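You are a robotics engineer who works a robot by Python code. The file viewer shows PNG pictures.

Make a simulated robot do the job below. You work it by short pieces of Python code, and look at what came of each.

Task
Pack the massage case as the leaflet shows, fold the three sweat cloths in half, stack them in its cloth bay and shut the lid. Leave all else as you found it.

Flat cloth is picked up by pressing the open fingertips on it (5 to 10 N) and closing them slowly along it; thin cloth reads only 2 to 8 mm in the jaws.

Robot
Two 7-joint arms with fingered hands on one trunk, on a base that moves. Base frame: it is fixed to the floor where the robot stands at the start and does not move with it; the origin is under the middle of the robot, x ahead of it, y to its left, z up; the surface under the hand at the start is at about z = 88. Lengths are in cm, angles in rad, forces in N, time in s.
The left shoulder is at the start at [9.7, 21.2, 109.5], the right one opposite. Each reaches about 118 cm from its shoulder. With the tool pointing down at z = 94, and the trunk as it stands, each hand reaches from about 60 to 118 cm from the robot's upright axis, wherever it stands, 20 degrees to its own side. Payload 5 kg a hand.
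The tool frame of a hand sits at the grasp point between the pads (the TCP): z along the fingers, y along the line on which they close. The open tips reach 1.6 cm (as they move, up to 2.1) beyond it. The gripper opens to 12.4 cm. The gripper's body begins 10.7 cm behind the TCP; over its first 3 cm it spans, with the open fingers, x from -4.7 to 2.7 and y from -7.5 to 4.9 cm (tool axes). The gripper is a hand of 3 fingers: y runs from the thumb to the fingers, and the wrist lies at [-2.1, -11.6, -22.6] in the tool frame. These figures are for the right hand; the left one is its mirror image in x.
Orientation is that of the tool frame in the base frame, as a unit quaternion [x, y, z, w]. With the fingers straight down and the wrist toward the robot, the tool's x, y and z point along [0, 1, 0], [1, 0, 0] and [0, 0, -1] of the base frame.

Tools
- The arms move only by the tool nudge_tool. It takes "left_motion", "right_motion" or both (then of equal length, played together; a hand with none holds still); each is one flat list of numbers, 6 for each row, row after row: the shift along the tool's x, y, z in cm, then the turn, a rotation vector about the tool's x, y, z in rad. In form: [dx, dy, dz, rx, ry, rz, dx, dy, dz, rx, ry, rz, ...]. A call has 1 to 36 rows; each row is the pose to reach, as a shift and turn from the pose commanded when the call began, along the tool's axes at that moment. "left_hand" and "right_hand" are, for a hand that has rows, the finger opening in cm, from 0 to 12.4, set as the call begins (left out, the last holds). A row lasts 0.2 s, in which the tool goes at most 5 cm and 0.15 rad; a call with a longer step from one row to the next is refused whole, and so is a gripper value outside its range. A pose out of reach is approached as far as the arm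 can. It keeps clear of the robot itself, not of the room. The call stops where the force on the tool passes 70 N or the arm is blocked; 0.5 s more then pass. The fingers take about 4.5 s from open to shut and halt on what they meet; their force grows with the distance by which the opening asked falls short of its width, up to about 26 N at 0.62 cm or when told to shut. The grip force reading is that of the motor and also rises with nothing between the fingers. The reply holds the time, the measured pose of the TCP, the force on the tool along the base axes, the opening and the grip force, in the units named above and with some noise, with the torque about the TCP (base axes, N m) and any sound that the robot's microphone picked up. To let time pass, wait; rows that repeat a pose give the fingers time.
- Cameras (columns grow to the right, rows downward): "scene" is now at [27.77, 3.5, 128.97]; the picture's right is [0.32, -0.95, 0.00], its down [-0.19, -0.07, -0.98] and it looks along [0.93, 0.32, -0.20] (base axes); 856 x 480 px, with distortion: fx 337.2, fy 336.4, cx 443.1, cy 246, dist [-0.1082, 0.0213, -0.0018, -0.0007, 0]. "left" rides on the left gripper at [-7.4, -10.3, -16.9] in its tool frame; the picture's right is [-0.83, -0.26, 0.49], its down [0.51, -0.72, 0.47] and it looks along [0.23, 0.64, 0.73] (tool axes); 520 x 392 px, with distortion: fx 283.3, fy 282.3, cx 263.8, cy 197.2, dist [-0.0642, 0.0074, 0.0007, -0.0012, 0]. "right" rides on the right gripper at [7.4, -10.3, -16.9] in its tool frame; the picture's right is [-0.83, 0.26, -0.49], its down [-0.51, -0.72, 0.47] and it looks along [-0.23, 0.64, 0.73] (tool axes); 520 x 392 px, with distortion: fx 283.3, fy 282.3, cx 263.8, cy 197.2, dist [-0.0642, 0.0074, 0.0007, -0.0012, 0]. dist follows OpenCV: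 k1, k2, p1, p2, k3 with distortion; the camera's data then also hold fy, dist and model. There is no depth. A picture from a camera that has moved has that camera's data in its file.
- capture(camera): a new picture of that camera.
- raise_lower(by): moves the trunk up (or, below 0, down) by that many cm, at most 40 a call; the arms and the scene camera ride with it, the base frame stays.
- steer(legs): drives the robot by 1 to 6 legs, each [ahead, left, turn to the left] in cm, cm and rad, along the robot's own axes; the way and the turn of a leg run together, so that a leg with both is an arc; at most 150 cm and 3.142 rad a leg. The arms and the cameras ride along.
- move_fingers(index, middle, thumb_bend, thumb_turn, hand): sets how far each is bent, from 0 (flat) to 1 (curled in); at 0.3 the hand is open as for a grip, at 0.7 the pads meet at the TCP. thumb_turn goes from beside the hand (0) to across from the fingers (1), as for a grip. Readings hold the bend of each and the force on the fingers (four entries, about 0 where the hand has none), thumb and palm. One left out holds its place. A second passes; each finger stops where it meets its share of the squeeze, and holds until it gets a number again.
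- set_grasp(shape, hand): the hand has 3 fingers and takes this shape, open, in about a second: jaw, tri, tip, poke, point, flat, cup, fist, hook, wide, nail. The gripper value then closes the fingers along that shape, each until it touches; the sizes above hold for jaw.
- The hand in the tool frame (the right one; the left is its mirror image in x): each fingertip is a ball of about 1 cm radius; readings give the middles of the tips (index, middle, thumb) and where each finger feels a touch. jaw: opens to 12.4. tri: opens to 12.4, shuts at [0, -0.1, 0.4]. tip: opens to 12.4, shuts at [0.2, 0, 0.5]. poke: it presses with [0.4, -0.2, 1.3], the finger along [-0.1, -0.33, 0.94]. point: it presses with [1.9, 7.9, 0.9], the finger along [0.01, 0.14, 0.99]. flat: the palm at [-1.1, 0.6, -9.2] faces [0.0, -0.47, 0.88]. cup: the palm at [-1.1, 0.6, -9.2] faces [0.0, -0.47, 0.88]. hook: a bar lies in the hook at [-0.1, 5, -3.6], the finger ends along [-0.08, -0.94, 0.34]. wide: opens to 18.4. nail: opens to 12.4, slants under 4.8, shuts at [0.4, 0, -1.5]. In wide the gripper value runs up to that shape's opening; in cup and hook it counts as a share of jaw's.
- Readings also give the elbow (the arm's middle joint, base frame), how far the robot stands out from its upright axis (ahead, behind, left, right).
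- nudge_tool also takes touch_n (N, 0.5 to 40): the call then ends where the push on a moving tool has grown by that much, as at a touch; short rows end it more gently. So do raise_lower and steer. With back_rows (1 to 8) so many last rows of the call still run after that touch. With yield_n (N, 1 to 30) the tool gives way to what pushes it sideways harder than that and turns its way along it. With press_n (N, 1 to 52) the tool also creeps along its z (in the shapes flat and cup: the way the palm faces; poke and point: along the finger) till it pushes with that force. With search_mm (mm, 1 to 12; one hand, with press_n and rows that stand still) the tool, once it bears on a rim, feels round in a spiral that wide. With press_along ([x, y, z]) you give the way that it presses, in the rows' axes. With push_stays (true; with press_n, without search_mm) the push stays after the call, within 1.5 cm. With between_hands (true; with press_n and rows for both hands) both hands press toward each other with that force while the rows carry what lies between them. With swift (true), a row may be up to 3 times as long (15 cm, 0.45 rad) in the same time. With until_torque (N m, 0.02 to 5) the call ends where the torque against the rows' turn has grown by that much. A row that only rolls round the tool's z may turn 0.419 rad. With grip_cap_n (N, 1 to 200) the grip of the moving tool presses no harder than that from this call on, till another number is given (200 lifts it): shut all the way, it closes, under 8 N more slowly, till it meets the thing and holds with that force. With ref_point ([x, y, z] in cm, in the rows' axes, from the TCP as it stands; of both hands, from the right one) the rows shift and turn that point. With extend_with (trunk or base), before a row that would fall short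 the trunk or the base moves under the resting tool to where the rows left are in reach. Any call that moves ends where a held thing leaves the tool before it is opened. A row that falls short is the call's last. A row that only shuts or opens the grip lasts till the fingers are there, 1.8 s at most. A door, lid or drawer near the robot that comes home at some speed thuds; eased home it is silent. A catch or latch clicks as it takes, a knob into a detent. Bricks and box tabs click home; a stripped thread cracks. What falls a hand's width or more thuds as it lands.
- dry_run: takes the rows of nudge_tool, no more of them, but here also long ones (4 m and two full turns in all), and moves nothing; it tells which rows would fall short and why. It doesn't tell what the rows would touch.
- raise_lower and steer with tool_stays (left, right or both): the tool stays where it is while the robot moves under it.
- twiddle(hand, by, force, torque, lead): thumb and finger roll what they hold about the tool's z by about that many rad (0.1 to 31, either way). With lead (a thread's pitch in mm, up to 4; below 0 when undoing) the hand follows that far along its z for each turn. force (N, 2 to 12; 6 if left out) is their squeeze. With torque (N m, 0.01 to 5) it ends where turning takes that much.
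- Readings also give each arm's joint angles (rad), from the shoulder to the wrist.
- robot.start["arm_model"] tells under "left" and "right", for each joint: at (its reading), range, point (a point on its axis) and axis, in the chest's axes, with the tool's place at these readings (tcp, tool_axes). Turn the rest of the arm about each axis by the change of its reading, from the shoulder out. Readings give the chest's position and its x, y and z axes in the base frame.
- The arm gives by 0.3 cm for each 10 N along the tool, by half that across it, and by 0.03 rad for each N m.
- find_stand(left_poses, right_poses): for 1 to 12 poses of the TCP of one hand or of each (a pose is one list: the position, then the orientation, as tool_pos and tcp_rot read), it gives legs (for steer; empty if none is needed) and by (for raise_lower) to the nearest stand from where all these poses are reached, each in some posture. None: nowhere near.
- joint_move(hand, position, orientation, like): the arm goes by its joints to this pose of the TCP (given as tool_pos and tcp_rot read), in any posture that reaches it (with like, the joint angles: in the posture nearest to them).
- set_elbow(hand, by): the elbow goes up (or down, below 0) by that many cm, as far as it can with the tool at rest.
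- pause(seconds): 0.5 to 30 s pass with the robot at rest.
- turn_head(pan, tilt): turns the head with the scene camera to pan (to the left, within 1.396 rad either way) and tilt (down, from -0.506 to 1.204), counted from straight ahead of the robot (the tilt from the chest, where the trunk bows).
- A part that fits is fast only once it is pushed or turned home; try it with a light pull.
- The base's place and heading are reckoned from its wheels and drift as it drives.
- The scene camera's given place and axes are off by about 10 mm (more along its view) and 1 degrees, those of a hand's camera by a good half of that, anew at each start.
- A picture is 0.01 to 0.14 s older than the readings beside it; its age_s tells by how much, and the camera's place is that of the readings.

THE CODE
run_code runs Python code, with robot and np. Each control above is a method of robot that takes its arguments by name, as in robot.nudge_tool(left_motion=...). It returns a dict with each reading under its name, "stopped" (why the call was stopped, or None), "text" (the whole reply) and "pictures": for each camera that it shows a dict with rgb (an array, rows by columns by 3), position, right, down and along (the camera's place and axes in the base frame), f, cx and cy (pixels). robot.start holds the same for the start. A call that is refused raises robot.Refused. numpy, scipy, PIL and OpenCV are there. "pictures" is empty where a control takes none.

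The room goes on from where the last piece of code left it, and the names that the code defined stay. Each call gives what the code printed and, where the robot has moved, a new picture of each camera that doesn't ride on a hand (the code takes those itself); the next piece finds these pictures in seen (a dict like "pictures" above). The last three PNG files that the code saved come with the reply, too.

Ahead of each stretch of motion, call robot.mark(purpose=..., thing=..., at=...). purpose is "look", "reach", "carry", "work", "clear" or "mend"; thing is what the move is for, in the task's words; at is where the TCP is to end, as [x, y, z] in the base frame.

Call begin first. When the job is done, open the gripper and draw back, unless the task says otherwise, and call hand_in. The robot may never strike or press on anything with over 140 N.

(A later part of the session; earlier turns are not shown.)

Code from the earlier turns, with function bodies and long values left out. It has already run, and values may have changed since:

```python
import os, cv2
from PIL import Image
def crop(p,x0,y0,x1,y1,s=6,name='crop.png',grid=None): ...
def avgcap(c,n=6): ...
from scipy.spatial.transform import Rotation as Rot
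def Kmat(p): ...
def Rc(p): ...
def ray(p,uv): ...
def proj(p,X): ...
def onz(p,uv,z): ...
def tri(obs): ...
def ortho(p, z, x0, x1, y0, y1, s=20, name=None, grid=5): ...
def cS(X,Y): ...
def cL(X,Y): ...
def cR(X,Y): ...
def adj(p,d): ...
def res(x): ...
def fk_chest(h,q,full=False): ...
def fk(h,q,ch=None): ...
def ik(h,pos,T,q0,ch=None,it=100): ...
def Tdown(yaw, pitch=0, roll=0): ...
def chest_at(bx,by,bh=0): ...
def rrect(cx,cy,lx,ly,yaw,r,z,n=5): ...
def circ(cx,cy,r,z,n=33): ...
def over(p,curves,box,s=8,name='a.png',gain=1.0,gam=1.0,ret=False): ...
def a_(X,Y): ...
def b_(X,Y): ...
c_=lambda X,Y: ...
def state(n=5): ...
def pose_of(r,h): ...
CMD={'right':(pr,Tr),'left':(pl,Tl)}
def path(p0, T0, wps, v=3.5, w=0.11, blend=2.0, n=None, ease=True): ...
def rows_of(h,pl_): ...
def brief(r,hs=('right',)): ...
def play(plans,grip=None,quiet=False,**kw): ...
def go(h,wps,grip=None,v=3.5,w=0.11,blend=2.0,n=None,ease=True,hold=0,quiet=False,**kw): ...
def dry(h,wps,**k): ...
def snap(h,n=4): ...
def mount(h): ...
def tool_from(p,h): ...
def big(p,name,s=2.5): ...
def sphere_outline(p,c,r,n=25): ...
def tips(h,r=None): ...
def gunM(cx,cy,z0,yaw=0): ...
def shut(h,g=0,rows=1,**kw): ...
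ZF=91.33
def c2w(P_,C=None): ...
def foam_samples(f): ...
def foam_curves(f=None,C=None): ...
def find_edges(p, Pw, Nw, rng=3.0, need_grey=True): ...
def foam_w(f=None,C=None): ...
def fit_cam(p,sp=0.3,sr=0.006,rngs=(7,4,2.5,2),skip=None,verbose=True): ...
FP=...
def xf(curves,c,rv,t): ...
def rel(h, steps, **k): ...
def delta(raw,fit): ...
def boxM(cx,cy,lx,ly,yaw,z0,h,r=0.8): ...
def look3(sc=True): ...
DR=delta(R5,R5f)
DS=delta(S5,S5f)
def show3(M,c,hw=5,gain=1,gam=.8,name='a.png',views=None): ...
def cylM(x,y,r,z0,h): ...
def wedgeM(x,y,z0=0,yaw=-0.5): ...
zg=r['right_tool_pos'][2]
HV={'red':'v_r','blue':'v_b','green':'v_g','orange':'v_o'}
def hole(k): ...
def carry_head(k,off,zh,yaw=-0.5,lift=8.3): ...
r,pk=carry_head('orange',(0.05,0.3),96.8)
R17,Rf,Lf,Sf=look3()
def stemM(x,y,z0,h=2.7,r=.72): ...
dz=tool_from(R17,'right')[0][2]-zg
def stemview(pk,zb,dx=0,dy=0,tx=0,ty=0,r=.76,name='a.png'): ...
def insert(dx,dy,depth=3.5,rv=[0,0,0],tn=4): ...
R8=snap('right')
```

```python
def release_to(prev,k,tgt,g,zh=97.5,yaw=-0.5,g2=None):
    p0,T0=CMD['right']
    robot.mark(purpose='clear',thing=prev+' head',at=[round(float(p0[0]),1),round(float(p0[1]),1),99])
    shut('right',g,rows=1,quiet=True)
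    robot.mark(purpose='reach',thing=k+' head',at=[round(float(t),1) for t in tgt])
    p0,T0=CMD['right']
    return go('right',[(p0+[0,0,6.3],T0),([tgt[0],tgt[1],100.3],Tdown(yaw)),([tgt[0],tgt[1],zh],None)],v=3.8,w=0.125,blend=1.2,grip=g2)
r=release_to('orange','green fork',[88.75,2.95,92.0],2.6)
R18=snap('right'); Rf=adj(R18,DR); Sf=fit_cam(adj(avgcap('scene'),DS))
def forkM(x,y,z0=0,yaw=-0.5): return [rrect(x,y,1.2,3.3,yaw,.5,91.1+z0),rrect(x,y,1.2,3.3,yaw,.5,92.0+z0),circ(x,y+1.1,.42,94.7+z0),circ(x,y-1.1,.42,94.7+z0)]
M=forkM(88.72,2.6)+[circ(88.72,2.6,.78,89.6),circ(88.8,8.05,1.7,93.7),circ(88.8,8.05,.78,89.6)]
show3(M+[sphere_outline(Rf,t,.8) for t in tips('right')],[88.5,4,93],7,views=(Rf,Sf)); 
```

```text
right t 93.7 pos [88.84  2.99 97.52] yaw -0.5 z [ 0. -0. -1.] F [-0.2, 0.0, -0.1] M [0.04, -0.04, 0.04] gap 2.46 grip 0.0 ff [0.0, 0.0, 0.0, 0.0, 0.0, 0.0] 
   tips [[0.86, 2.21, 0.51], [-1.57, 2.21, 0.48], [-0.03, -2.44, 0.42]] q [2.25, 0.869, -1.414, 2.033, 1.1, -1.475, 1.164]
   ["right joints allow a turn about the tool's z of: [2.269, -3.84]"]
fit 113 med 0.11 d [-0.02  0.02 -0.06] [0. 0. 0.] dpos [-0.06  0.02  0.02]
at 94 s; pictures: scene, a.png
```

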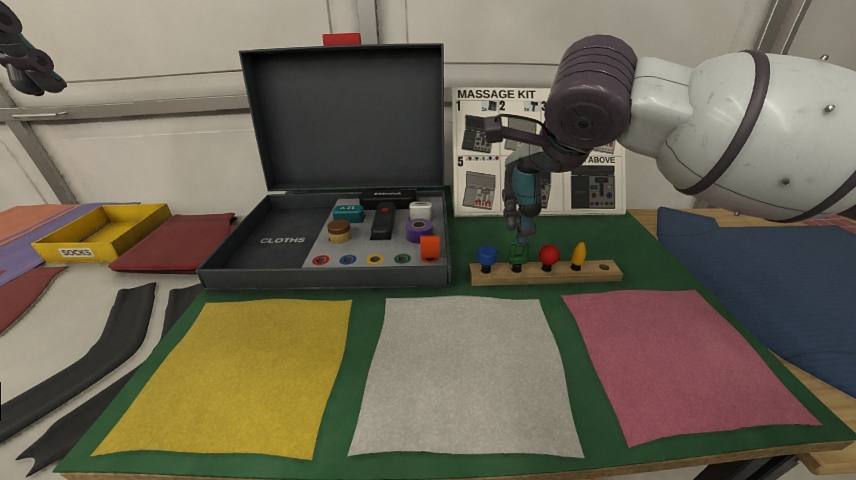

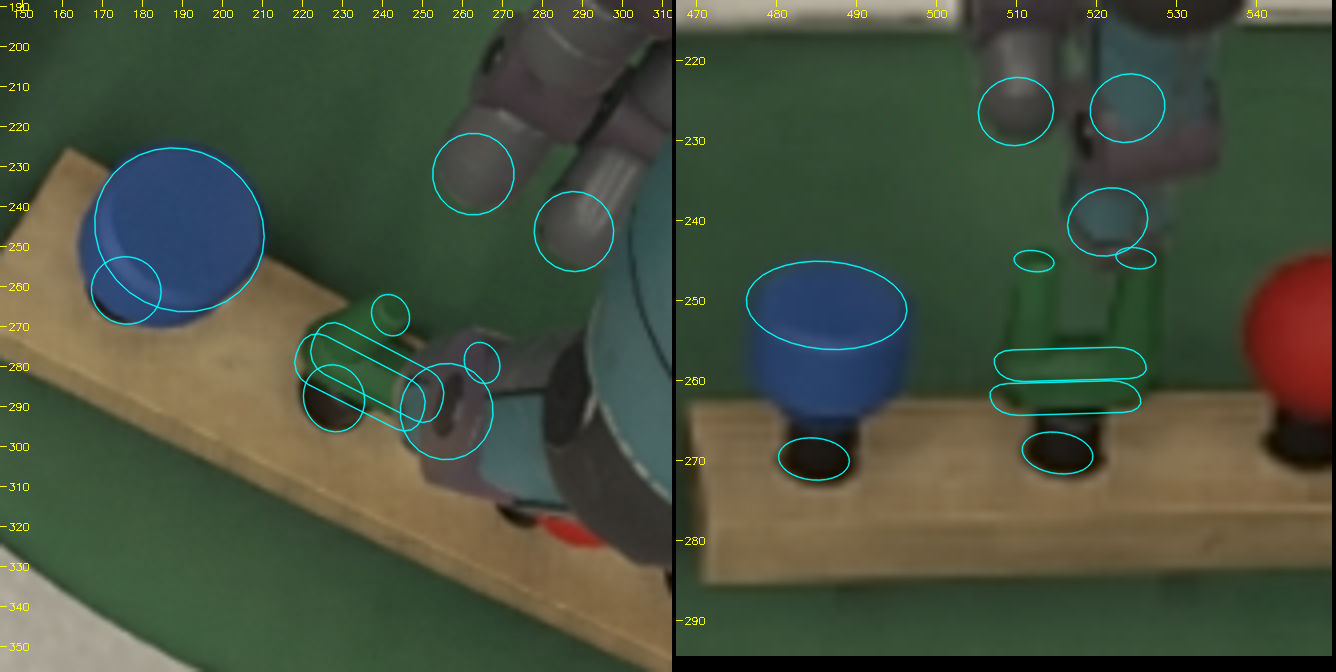

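```python
r=go('right',[([88.8,2.85,92.2],Tdown(-0.5))],v=1.8,quiet=True)
r=shut('right',0,rows=1,grip_cap_n=10)
zg=r['right_tool_pos'][2]
assert r['right_finger_gap']>0.3 and r['right_grasp_force']>6
R16=snap('right'); crop(R16,200,190,330,330,5,'b.png',10)
r,pk=carry_head('green',(0.2,0.17),96.15)
R17,Rf,Lf,Sf=look3()
dz=tool_from(R17,'right')[0][2]-zg
stemview(pk,88.2+dz,0,0,r=.78)
```

```text
right t 96.5 pos [88.72  2.86 92.16] yaw -0.5 z [ 0.  0. -1.] F [0.2, -0.3, 0.0] M [0.04, 0.03, 0.04] gap 0.99 grip 10.4 ff [6.3, 2.9, 0.0, 0.1, 9.1, 0.0] 
   tips [[0.84, 1.23, 0.5], [-1.55, 1.42, 0.5], [-0.05, -1.68, 0.3]] q [2.189, 0.885, -1.457, 2.056, 1.021, -1.419, 1.199]
   ["right joints allow a turn about the tool's z of: [1.92, -3.84]", 'right_touch: [[0.83, 0.51, 0.55], [-1.62, 0.62, 0.46], [0.0, -0.76, 0.29]]']
right t 99.7 pos [90.92 22.76 96.1 ] yaw -0.4 z [-0. -0. -1.] F [0.6, -0.4, -0.5] M [0.07, 0.08, 0.05] gap 0.97 grip 9.9 ff [6.5, 2.6, 0.1, 0.0, 9.1, 0.0] 
   tips [[0.84, 1.23, 0.5], [-1.46, 1.39, 0.39], [-0.05, -1.68, 0.3]] q [2.258, 0.461, -1.463, 1.841, 1.037, -1.564, 1.36]
   ["right joints allow a turn about the tool's z of: [2.269, -3.84]", 'right_touch: [[0.83, 0.54, 0.54], [-1.55, 0.55, 0.45], [0.06, -0.89, 0.3]]']
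fit 106 med 0.12 d [-0.18  0.08 -0.15] [ 0.  0. -0.] dpos [-0.2   0.15 -0.02]
fit 117 med 0.11 d [0.05 0.13 0.06] [ 0. -0. -0.] dpos [-0.07  0.04 -0.13]
fit 86 med 0.12 d [ 0.03  0.02 -0.01] [-0. -0.  0.] dpos [-0.02 -0.03 -0.01]
at 100 s; pictures: scene, b.png, a.png
```

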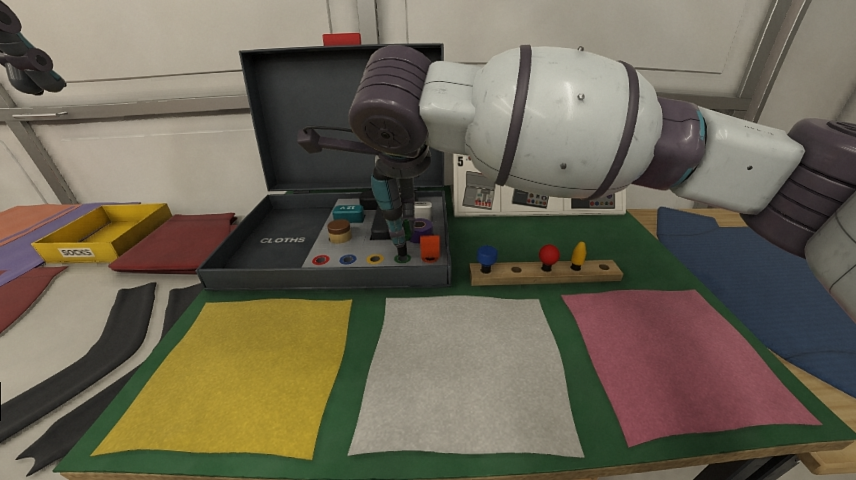

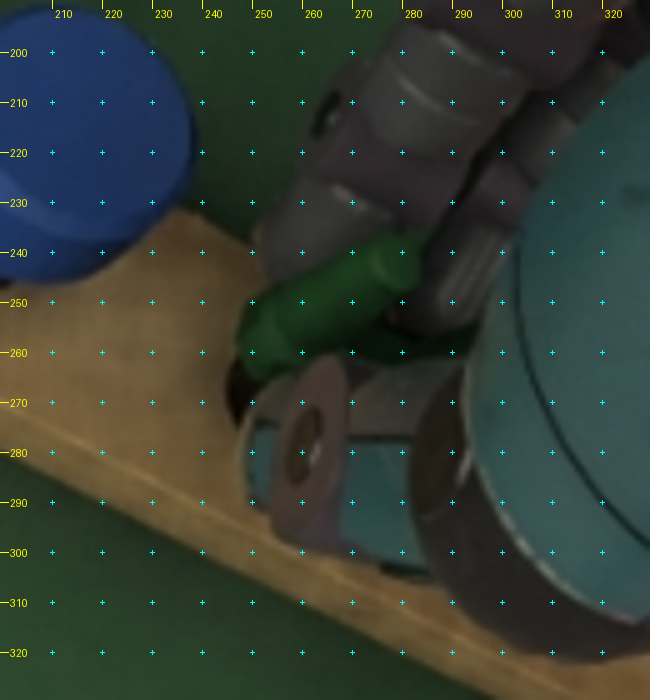

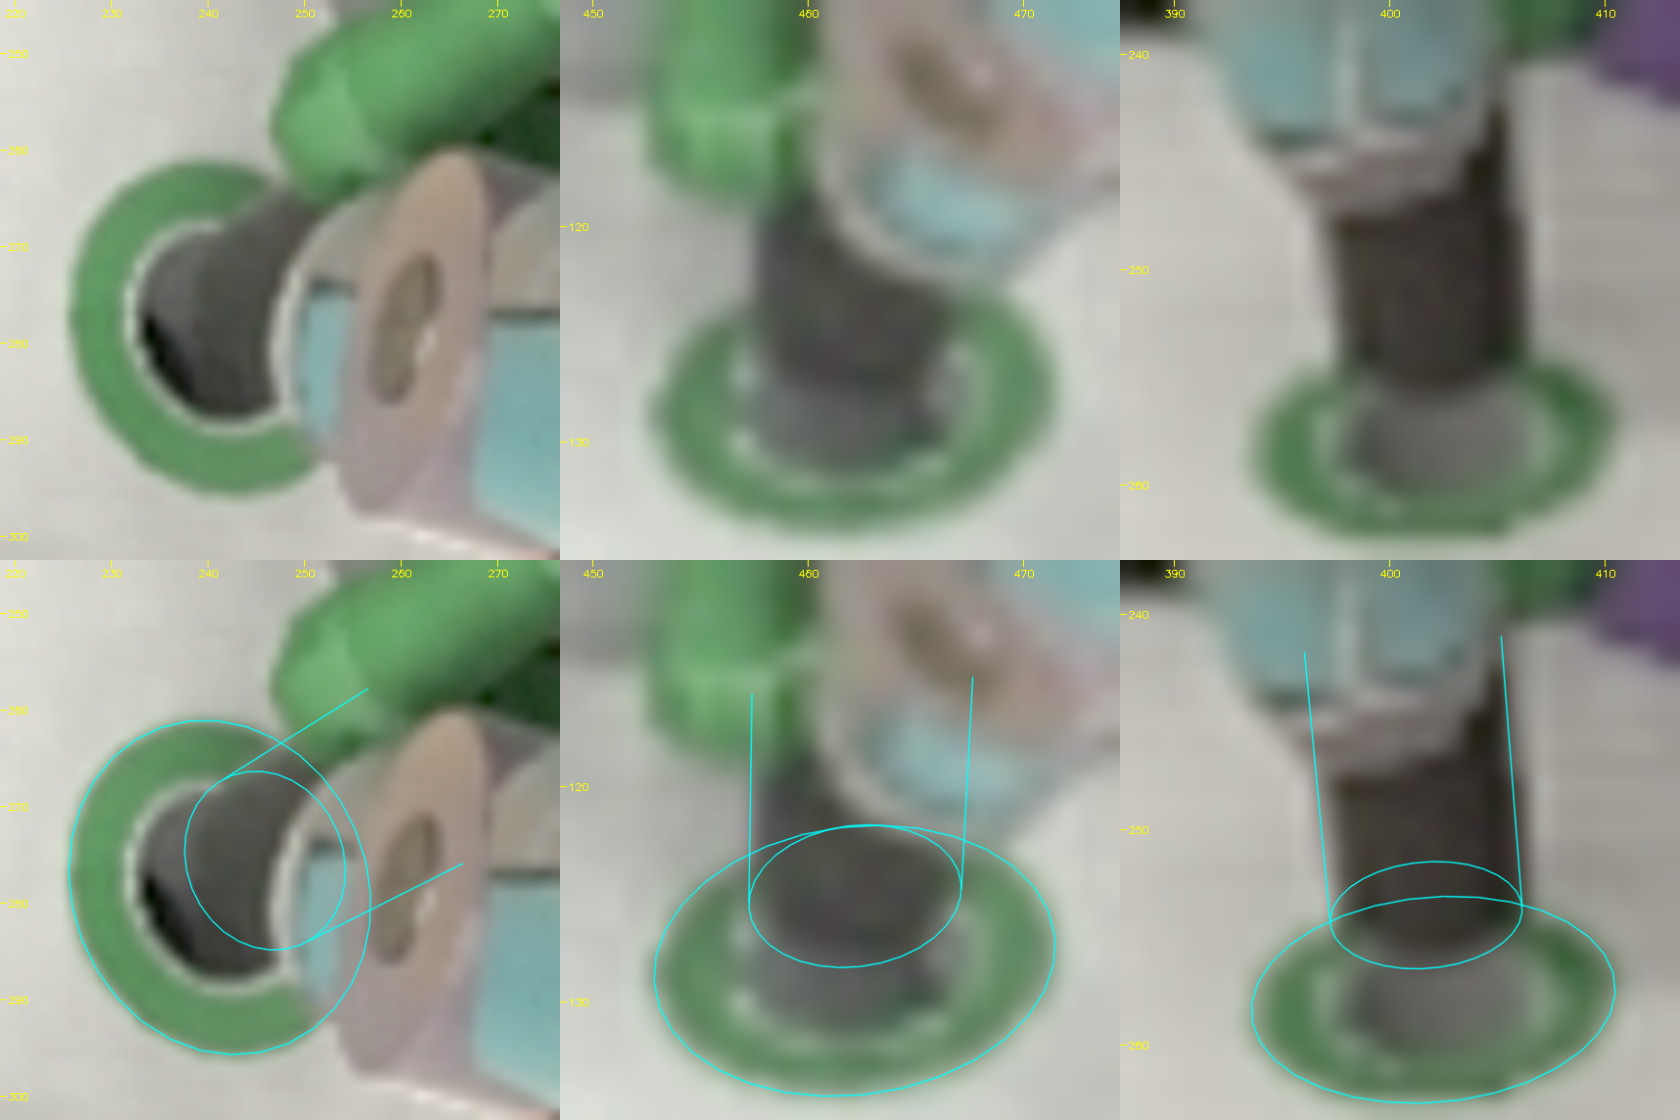

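```python
r=insert(0.0,0.05,3.6)
assert r['right_tool_pos'][2]<zg+1.25
r=release_to('green fork','yellow bullet',[88.7,-8.05,92.8],2.4)
R18=snap('right'); Rf=adj(R18,DR); Sf=fit_cam(adj(avgcap('scene'),DS))
def bulM(x,y,z0=0): return [circ(x,y,.95,91.1+z0),circ(x,y,1.1,92.4+z0),circ(x,y,.45,95.0+z0)]
M=bulM(88.66,-8.35)+[circ(88.66,-8.35,.78,89.6),circ(88.7,-2.9,.78,89.6),sphere_outline(Rf,[88.7,-2.9,92.85],1.8)]
show3(M+[sphere_outline(Rf,t,.8) for t in tips('right')],[88.5,-6,93],7,views=(Rf,Sf)); 
```

```text
right t 102.4 pos [90.92 22.73 93.01] yaw -0.5 z [-0.01 -0.   -1.  ] F [0.0, -0.3, 0.5] M [0.03, 0.0, 0.03] gap 0.92 grip 10.0 ff [6.8, 2.6, 0.0, 0.0, 9.5, 0.0] 
   tips [[0.84, 1.23, 0.5], [-1.6, 1.44, 0.53], [-0.05, -1.68, 0.3]] q [2.229, 0.464, -1.487, 1.852, 0.998, -1.539, 1.379]
  STOPPED: stopped in row 10 (right hand): the force on the tool changed by as much as was asked; the commanded pose now lies on the row's line, as far along as the tool got
   ["right joints allow a turn about the tool's z of: [1.92, -4.014]", "stopped in row 10 (right hand): the force on the tool changed by as much as was asked; the commanded pose now lies on the row's line, as far along as the tool got", 'right_touch: [[0.82, 0.52, 0.55], [-1.76, 0.56, 0.53], [-0.07, -0.93, 0.26]]']
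right t 106.8 pos [88.66 -8.06 97.55] yaw -0.4 z [-0. -0. -1.] F [0.3, -0.1, -0.1] M [0.02, 0.06, 0.02] gap 2.37 grip 0.0 ff [0.1, 0.0, 0.0, 0.1, 0.0, 0.1] 
   tips [[0.82, 2.15, 0.5], [-1.5, 2.24, 0.57], [0.04, -2.26, 0.43]] q [2.227, 1.066, -1.382, 2.028, 1.152, -1.395, 0.976]
   ["right joints allow a turn about the tool's z of: [2.443, -3.665]"]
fit 98 med 0.12 d [-0.02  0.06 -0.11] [0. 0. 0.] dpos [-0.12  0.03  0.01]
at 107 s; pictures: scene, a.png
```

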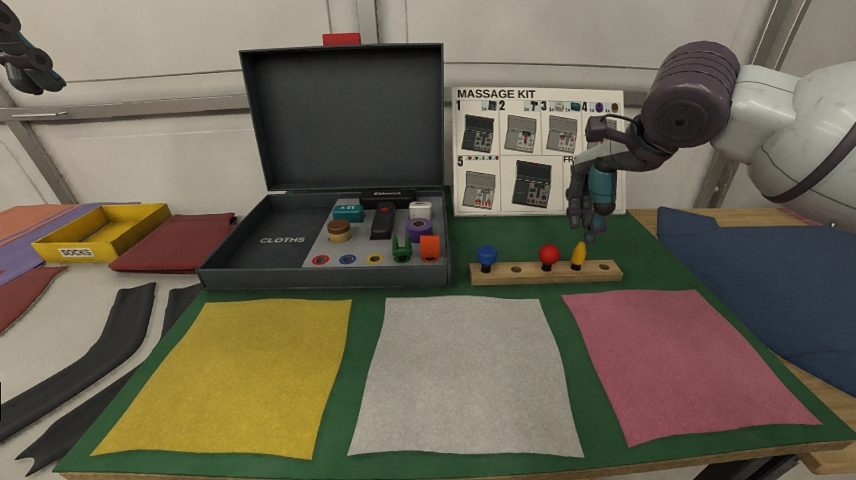

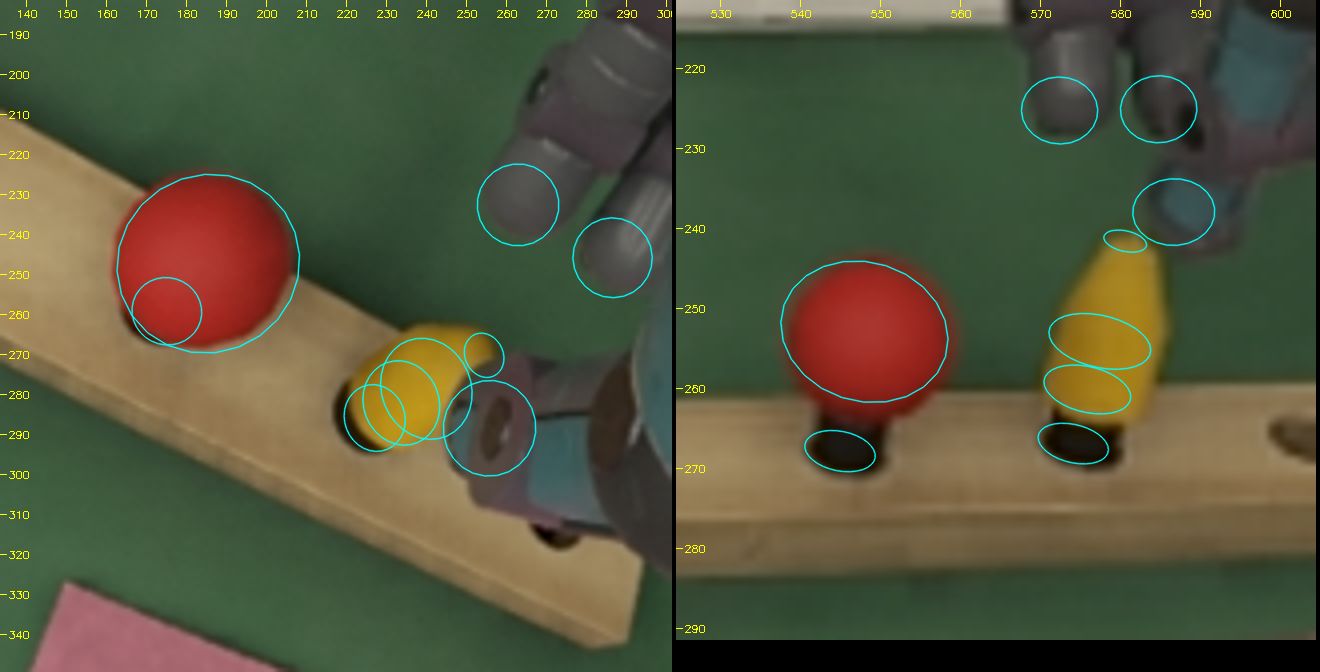

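```python
T=Tdown(-0.5); tp=np.array([88.68,-7.98,0])
r=play({'right':[(tp+[0,0,z],T) for z in (97.1,96.3,95.2,94.0,93.1,92.65,92.55)]},grip=3.4,quiet=True)
r=shut('right',0,rows=1,grip_cap_n=10)
zg=r['right_tool_pos'][2]
assert r['right_finger_gap']>0.8 and r['right_grasp_force']>6
R16=snap('right'); crop(R16,200,190,330,330,5,'b.png',10)
r,pk=carry_head('yellow',(0.15,0.2),96.45)
R17,Rf,Lf,Sf=look3()
dz=tool_from(R17,'right')[0][2]-zg
stemview(pk,88.25+dz,0,0,r=.78)
```

```text
right t 110.0 pos [88.7  -7.95 92.5 ] yaw -0.5 z [-0. -0. -1.] F [0.8, -0.6, -0.1] M [0.1, 0.13, 0.08] gap 1.29 grip 6.5 ff [5.2, 1.2, 0.0, 0.0, 6.8, 0.0] 
   tips [[0.94, 1.37, 0.41], [-1.54, 1.52, 0.53], [0.06, -1.98, 0.28]] q [2.169, 1.079, -1.422, 2.049, 1.08, -1.333, 1.012]
   ["right joints allow a turn about the tool's z of: [2.094, -3.665]", 'right_touch: [[0.46, 0.81, 0.57], [-1.08, 0.86, 0.39], [0.03, -1.01, 0.43]]']
right t 113.9 pos [90.97 27.65 96.63] yaw -0.5 z [ 0.    0.01 -1.  ] F [0.5, -0.3, -0.5] M [0.06, 0.07, 0.05] gap 1.06 grip 10.0 ff [7.0, 1.9, 0.0, 0.1, 9.5, 0.0] 
   tips [[0.98, 1.42, 0.67], [-1.44, 1.54, 0.38], [0.01, -1.86, 0.45]] q [2.276, 0.367, -1.47, 1.785, 1.031, -1.571, 1.401]
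   ["right joints allow a turn about the tool's z of: [2.269, -3.84]", 'right_touch: [[0.51, 0.77, 0.48], [-0.97, 0.77, 0.41], [0.04, -1.0, 0.4]]']
fit 93 med 0.13 d [-0.21  0.05 -0.17] [ 0.  0. -0.] dpos [-0.2   0.19 -0.01]
fit 99 med 0.13 d [-0.    0.07  0.06] [0. 0. 0.] dpos [-0.01  0.05 -0.07]
fit 66 med 0.1 d [ 0.08  0.06 -0.06] [ 0. -0.  0.] dpos [-0.09 -0.07 -0.02]
at 114 s; pictures: scene, b.png, a.png
```

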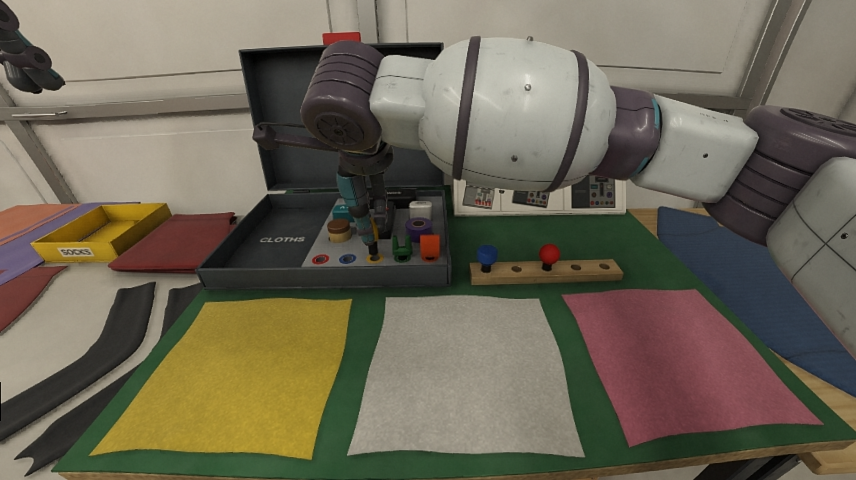

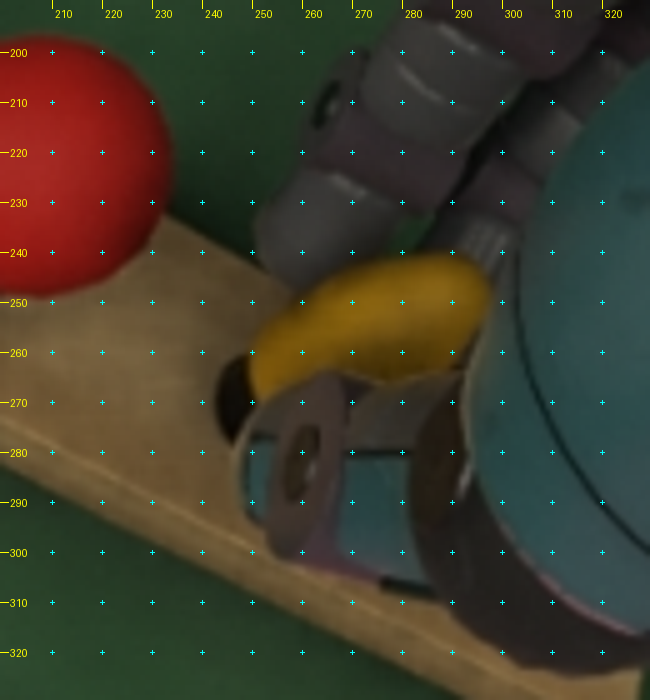

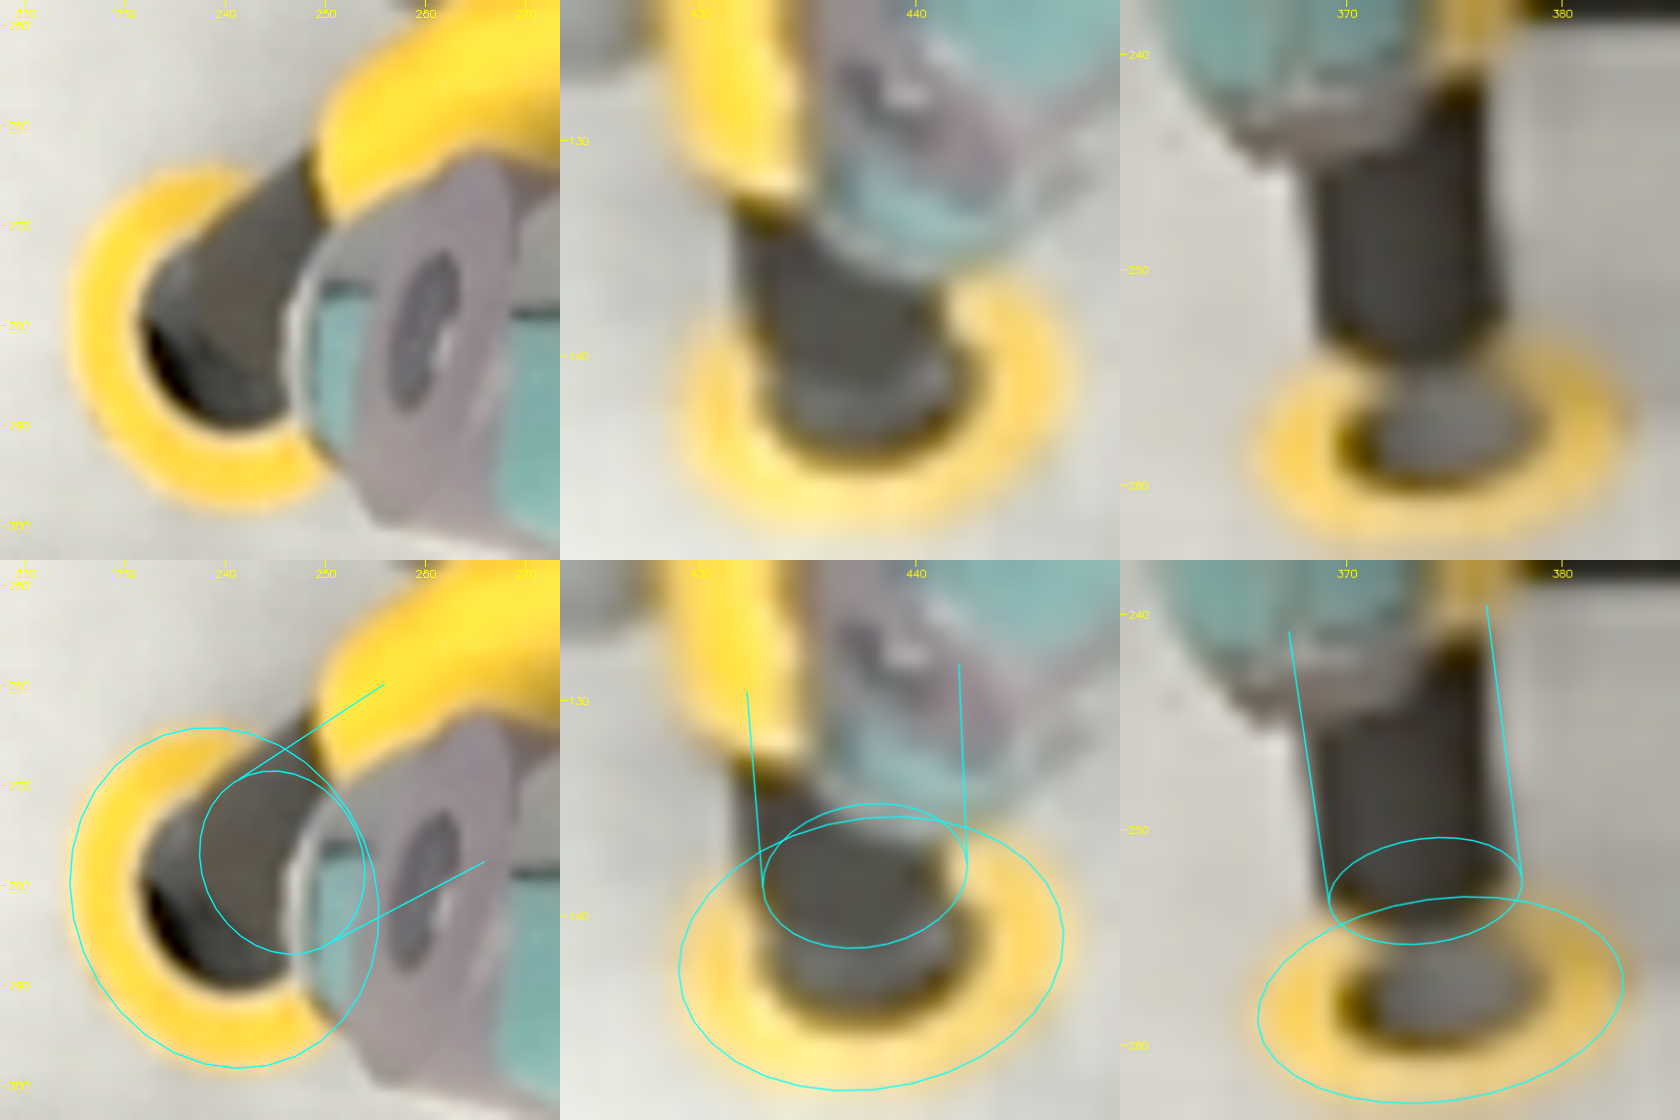

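```python
r=insert(-0.03,-0.11,3.9)
assert r['right_tool_pos'][2]<zg+1.25
r=release_to('yellow bullet','blue flat',[88.85,8.35,93.3],2.6,zh=96.8)
R18=snap('right'); Rf=adj(R18,DR); Sf=fit_cam(adj(avgcap('scene'),DS))
M=[circ(88.8,8.02,1.78,93.55),circ(88.8,8.02,1.78,92.0),circ(88.8,8.02,.85,89.6)]
show3(M+[sphere_outline(Rf,t,.8) for t in tips('right')],[88.5,8,93],5,views=(Rf,Sf)); 
```

```text
right t 116.7 pos [90.92 27.52 93.39] yaw -0.5 z [ 0.01  0.01 -1.  ] F [-1.9, -0.6, 1.6] M [0.12, 0.06, 0.08] gap 1.06 grip 10.2 ff [6.7, 1.7, 0.1, 0.0, 11.0, 0.0] 
   tips [[0.98, 1.42, 0.67], [-1.44, 1.54, 0.38], [0.01, -1.86, 0.41]] q [2.232, 0.372, -1.487, 1.799, 0.986, -1.553, 1.417]
  STOPPED: stopped in row 10 (right hand): the force on the tool changed by as much as was asked; the commanded pose now lies on the row's line, as far along as the tool got
   ["right joints allow a turn about the tool's z of: [1.92, -3.84]", "stopped in row 10 (right hand): the force on the tool changed by as much as was asked; the commanded pose now lies on the row's line, as far along as the tool got", 'right_touch: [[0.51, 0.85, 0.49], [-1.01, 0.77, 0.34], [0.03, -0.97, 0.38]]']
right t 120.5 pos [88.82  8.32 96.82] yaw -0.5 z [ 0. -0. -1.] F [0.5, -0.2, 0.1] M [0.03, 0.1, 0.04] gap 2.76 grip 0.0 ff [0.0, 0.0, 0.0, 0.0, 0.0, 0.1] 
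   tips [[0.91, 2.34, 0.52], [-1.49, 2.16, 0.46], [0.12, -2.36, 0.34]] q [2.246, 0.763, -1.424, 2.016, 1.072, -1.517, 1.241]
   ["right joints allow a turn about the tool's z of: [2.269, -3.84]"]
fit 85 med 0.12 d [ 0.03  0.05 -0.14] [0. 0. 0.] dpos [-0.14 -0.02  0.03]
at 121 s; pictures: scene, a.png
```

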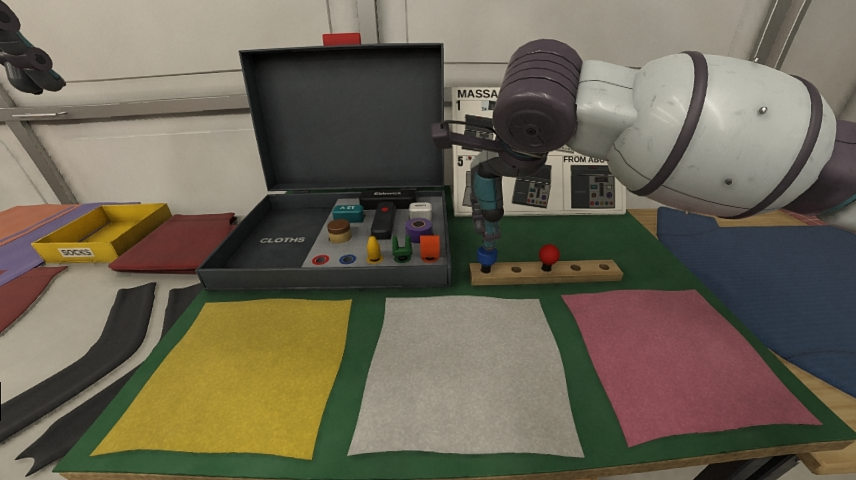

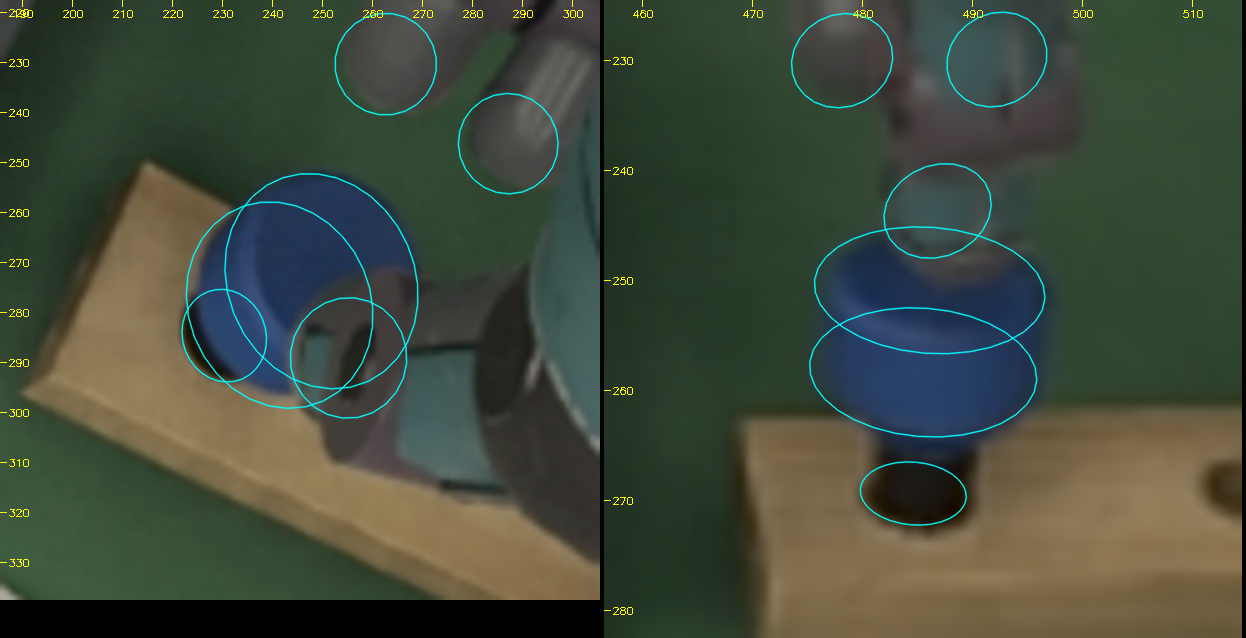

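```python
T=Tdown(-0.5); tp=np.array([88.87,8.27,0])
r=play({'right':[(tp+[0,0,z],T) for z in (96.6,96.2,95.7,95.0,94.2,93.6,93.3,93.25)]},grip=4.6,quiet=True)
r=shut('right',0,rows=2,grip_cap_n=10)
zg=r['right_tool_pos'][2]
assert r['right_finger_gap']>2 and r['right_grasp_force']>6
R16=snap('right'); crop(R16,200,190,330,330,5,'b.png',10)
r,pk=carry_head('blue',(0.15,0.12),97.1)
R17,Rf,Lf,Sf=look3()
dz=tool_from(R17,'right')[0][2]-zg
stemview(pk,88.3+dz,0,0,r=.78)
```

```text
right t 124.4 pos [88.85  8.3  93.24] yaw -0.5 z [-0. -0. -1.] F [0.4, -0.5, 0.1] M [0.07, 0.08, 0.05] gap 2.58 grip 7.1 ff [3.0, 2.6, 0.1, 0.0, 5.9, 0.0] 
   tips [[0.71, 2.2, 0.44], [-1.51, 2.06, 0.46], [-0.04, -2.37, 0.39]] q [2.196, 0.77, -1.442, 2.028, 1.016, -1.489, 1.26]
   ["right joints allow a turn about the tool's z of: [1.92, -4.014]", 'right_touch: [[0.47, 1.53, 0.4], [-1.26, 1.51, 0.53], [-0.01, -1.51, 0.4]]']
right t 127.7 pos [91.05 32.41 97.19] yaw -0.6 z [-0.  0. -1.] F [0.4, -0.3, -0.4] M [0.05, 0.06, 0.04] gap 2.44 grip 7.3 ff [3.6, 3.6, 0.1, 0.0, 6.6, 0.1] 
   tips [[0.71, 2.2, 0.44], [-1.51, 2.06, 0.46], [-0.03, -2.41, 0.27]] q [2.283, 0.265, -1.463, 1.703, 1.037, -1.597, 1.412]
   ["right joints allow a turn about the tool's z of: [2.094, -3.84]", 'right_touch: [[0.52, 1.56, 0.48], [-1.16, 1.54, 0.48], [0.01, -1.62, 0.46]]']
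fit 67 med 0.13 d [-0.21 -0.01 -0.26] [ 0.  0. -0.] dpos [-0.21  0.24  0.09]
fit 86 med 0.17 d [0.02 0.09 0.05] [0. 0. 0.] dpos [-0.04  0.04 -0.08]
fit 46 med 0.11 d [ 0.12 -0.02 -0.  ] [-0. -0.  0.] dpos [ 0.01 -0.12  0.02]
at 128 s; pictures: scene, b.png, a.png
```

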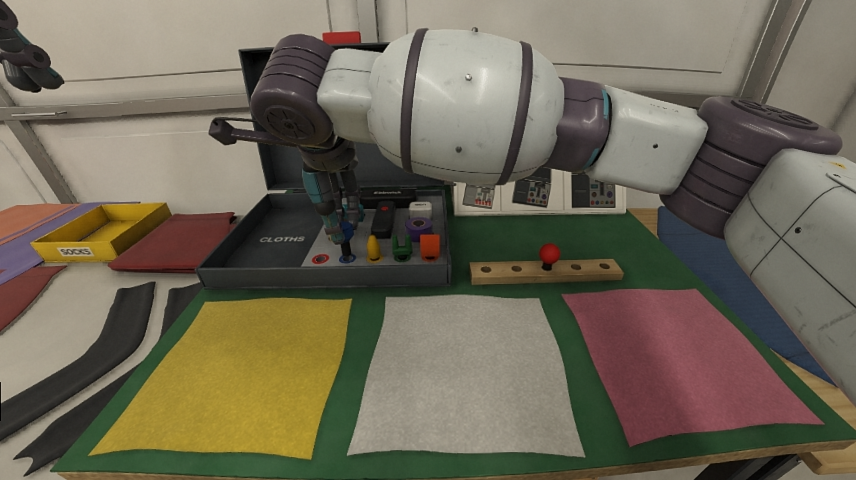

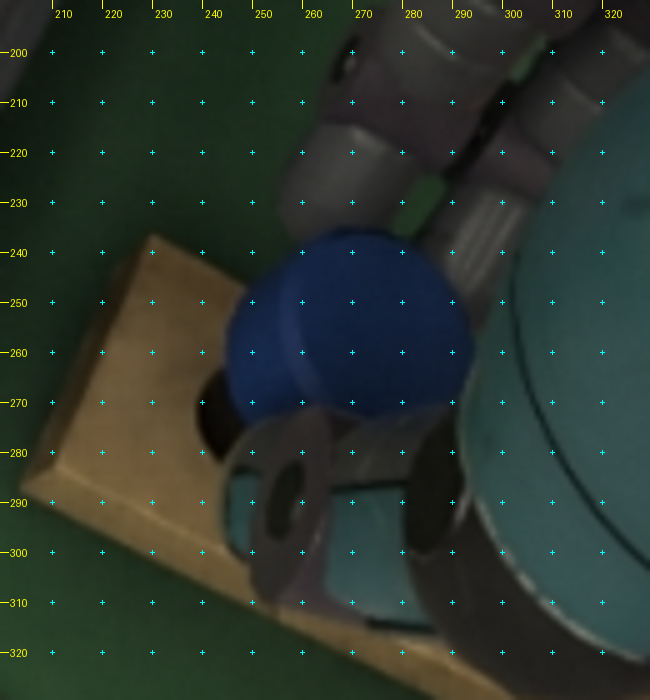

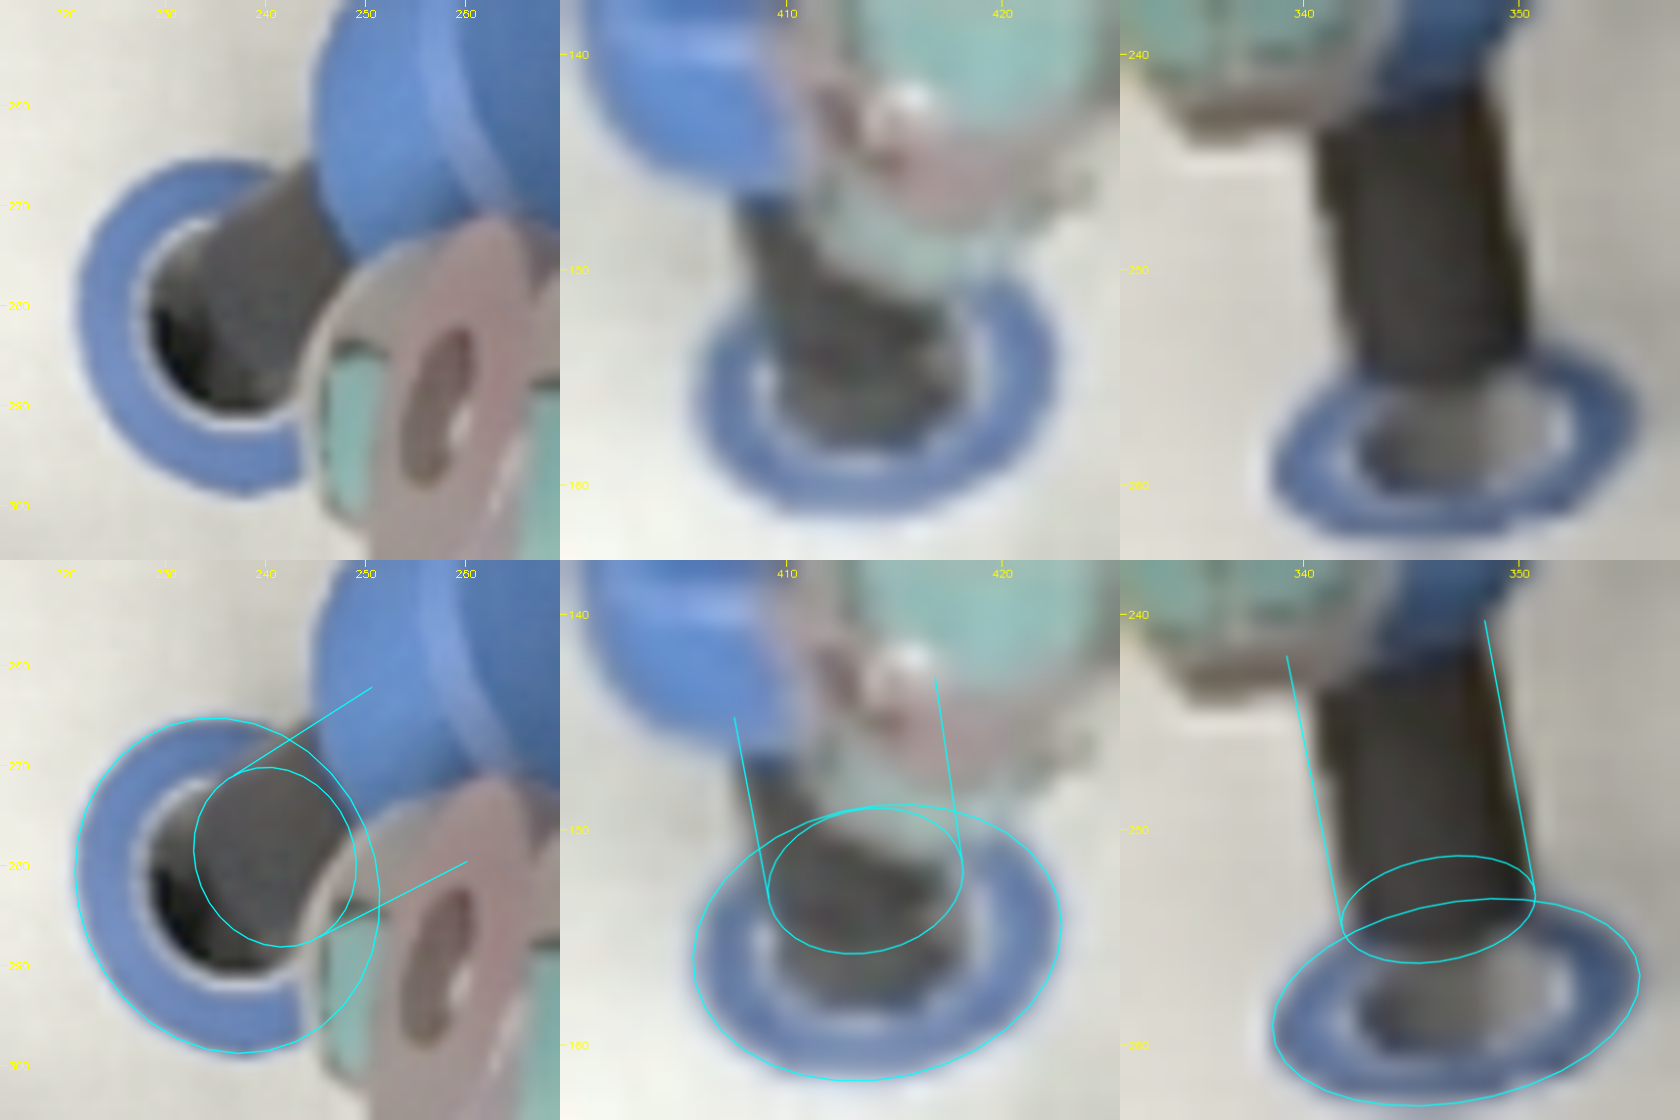

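```python
r=insert(-0.07,0.0,3.7)
assert r['right_tool_pos'][2]<zg+1.25
r=release_to('blue flat','red ball',[88.72,-2.55,93.2],3.5,zh=97.2)
R18=snap('right'); Rf=adj(R18,DR); Sf=fit_cam(adj(avgcap('scene'),DS))
M=[circ(88.7,-2.85,.85,89.6),sphere_outline(Rf,[88.7,-2.85,92.85],1.78)]
show3(M+[sphere_outline(Rf,t,.8) for t in tips('right')],[88.5,-3,93],5,views=(Rf,Sf)); 
```

```text
right t 130.3 pos [90.89 32.33 94.08] yaw -0.6 z [-0.  0. -1.] F [-0.4, -0.2, 0.0] M [0.02, 0.06, 0.03] gap 2.62 grip 8.4 ff [3.9, 3.6, 0.0, 0.1, 7.9, 0.0] 
   tips [[0.92, 2.12, 0.43], [-1.6, 2.06, 0.27], [-0.03, -2.41, 0.27]] q [2.248, 0.271, -1.489, 1.719, 1.0, -1.574, 1.435]
  STOPPED: stopped in row 10 (right hand): the force on the tool changed by as much as was asked; the commanded pose now lies on the row's line, as far along as the tool got
   ["right joints allow a turn about the tool's z of: [2.269, -3.84]", "stopped in row 10 (right hand): the force on the tool changed by as much as was asked; the commanded pose now lies on the row's line, as far along as the tool got", 'right_touch: [[0.55, 1.46, 0.41], [-1.2, 1.37, 0.4], [-0.07, -1.55, 0.33]]']
right t 135.0 pos [88.69 -2.55 97.3 ] yaw -0.6 z [ 0.   -0.01 -1.  ] F [0.3, -0.1, 0.1] M [0.01, 0.08, 0.02] gap 3.43 grip 0.2 ff [0.1, 0.0, 0.0, 0.0, 0.0, 0.0] 
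   tips [[0.92, 2.76, 0.58], [-1.56, 2.67, 0.62], [0.08, -2.76, 0.3]] q [2.232, 0.97, -1.388, 2.042, 1.117, -1.445, 1.075]
   ["right joints allow a turn about the tool's z of: [2.094, -3.84]"]
fit 80 med 0.15 d [ 0.02 -0.02 -0.1 ] [-0.  0.  0.] dpos [-0.08 -0.02  0.07]
at 135 s; pictures: scene, a.png
```

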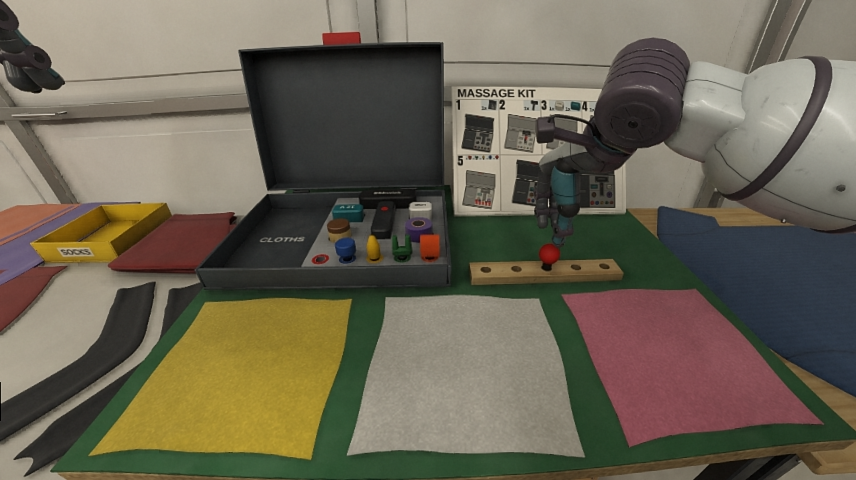

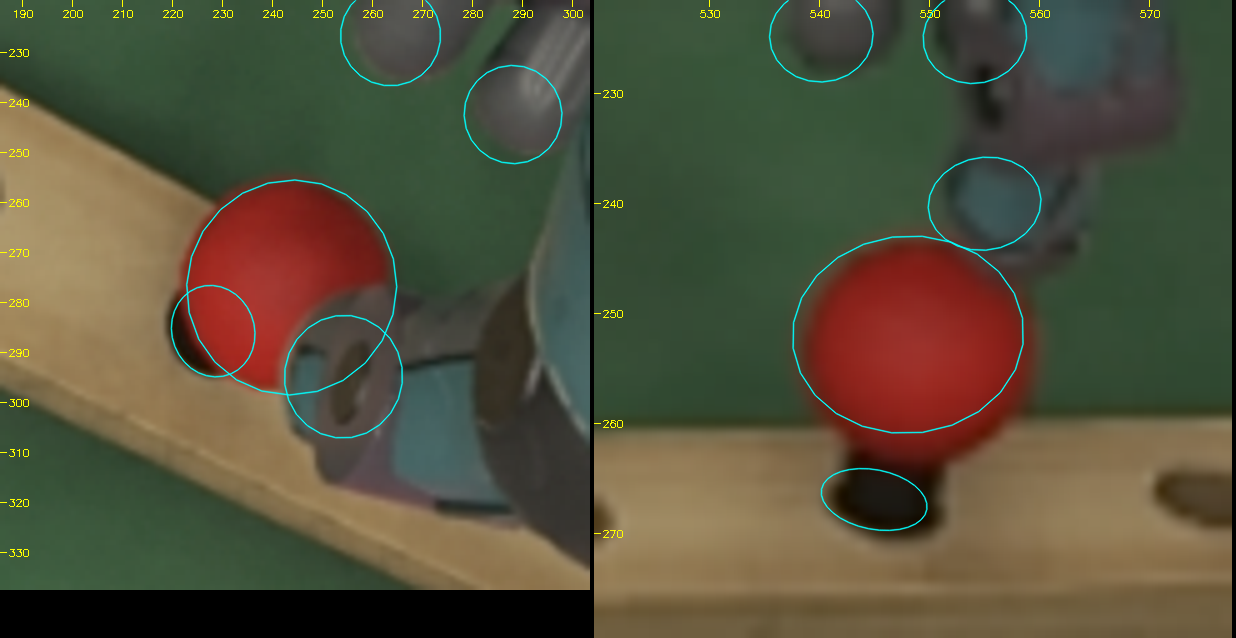

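```python
T=Tdown(-0.5); tp=np.array([88.72,-2.5,0])
r=play({'right':[(tp+[0,0,z],T) for z in (97.0,96.4,95.6,94.6,93.7,93.25,93.15)]},grip=4.6,quiet=True)
r=shut('right',0,rows=2,grip_cap_n=10)
zg=r['right_tool_pos'][2]
assert r['right_finger_gap']>2 and r['right_grasp_force']>5
R16=snap('right'); crop(R16,200,190,330,330,5,'b.png',10)
r,pk=carry_head('red',(0.1,0.1),97.0,lift=9.0)
R17,Rf,Lf,Sf=look3()
dz=tool_from(R17,'right')[0][2]-zg
stemview(pk,88.3+dz,0,0,r=.78)
```

```text
right t 138.4 pos [88.78 -2.45 93.15] yaw -0.6 z [ 0.  0. -1.] F [0.1, -0.4, -0.1] M [0.07, 0.01, 0.03] gap 2.78 grip 6.7 ff [4.6, 2.0, 0.1, 0.1, 6.3, 0.0] 
   tips [[0.8, 2.08, 0.5], [-1.47, 2.36, 0.46], [0.01, -2.6, 0.34]] q [2.182, 0.981, -1.422, 2.056, 1.058, -1.389, 1.107]
   ["right joints allow a turn about the tool's z of: [2.094, -3.84]", 'right_touch: [[0.54, 1.56, 0.6], [-1.17, 1.58, 0.56], [-0.09, -1.67, 0.56]]']
right t 142.7 pos [90.76 37.21 97.05] yaw -0.2 z [-0. -0. -1.] F [0.0, -0.4, -0.6] M [0.08, -0.01, 0.05] gap 2.6 grip 7.0 ff [3.5, 2.2, 0.0, 0.1, 6.2, 0.1] 
   tips [[0.88, 2.18, 0.52], [-1.56, 2.29, 0.49], [0.0, -2.52, 0.4]] q [2.292, 0.169, -1.48, 1.63, 1.033, -1.593, 1.431]
   ["right joints allow a turn about the tool's z of: [2.094, -3.142]", 'right_touch: [[0.54, 1.57, 0.55], [-1.25, 1.61, 0.61], [-0.24, -1.69, 0.5]]']
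fit 47 med 0.14 d [-0.25 -0.05 -0.28] [-0.  0. -0.] dpos [-0.21  0.3   0.1 ]
fit 53 med 0.31 d [-0.13  0.06 -0.06] [0. 0. 0.] dpos [-0.05  0.13  0.08]
fit 16 med 0.2 d [-0.04 -0.02  0.14] [-0.01 -0.    0.01] dpos [ 0.13  0.03 -0.06]
at 143 s; pictures: scene, b.png, a.png
```

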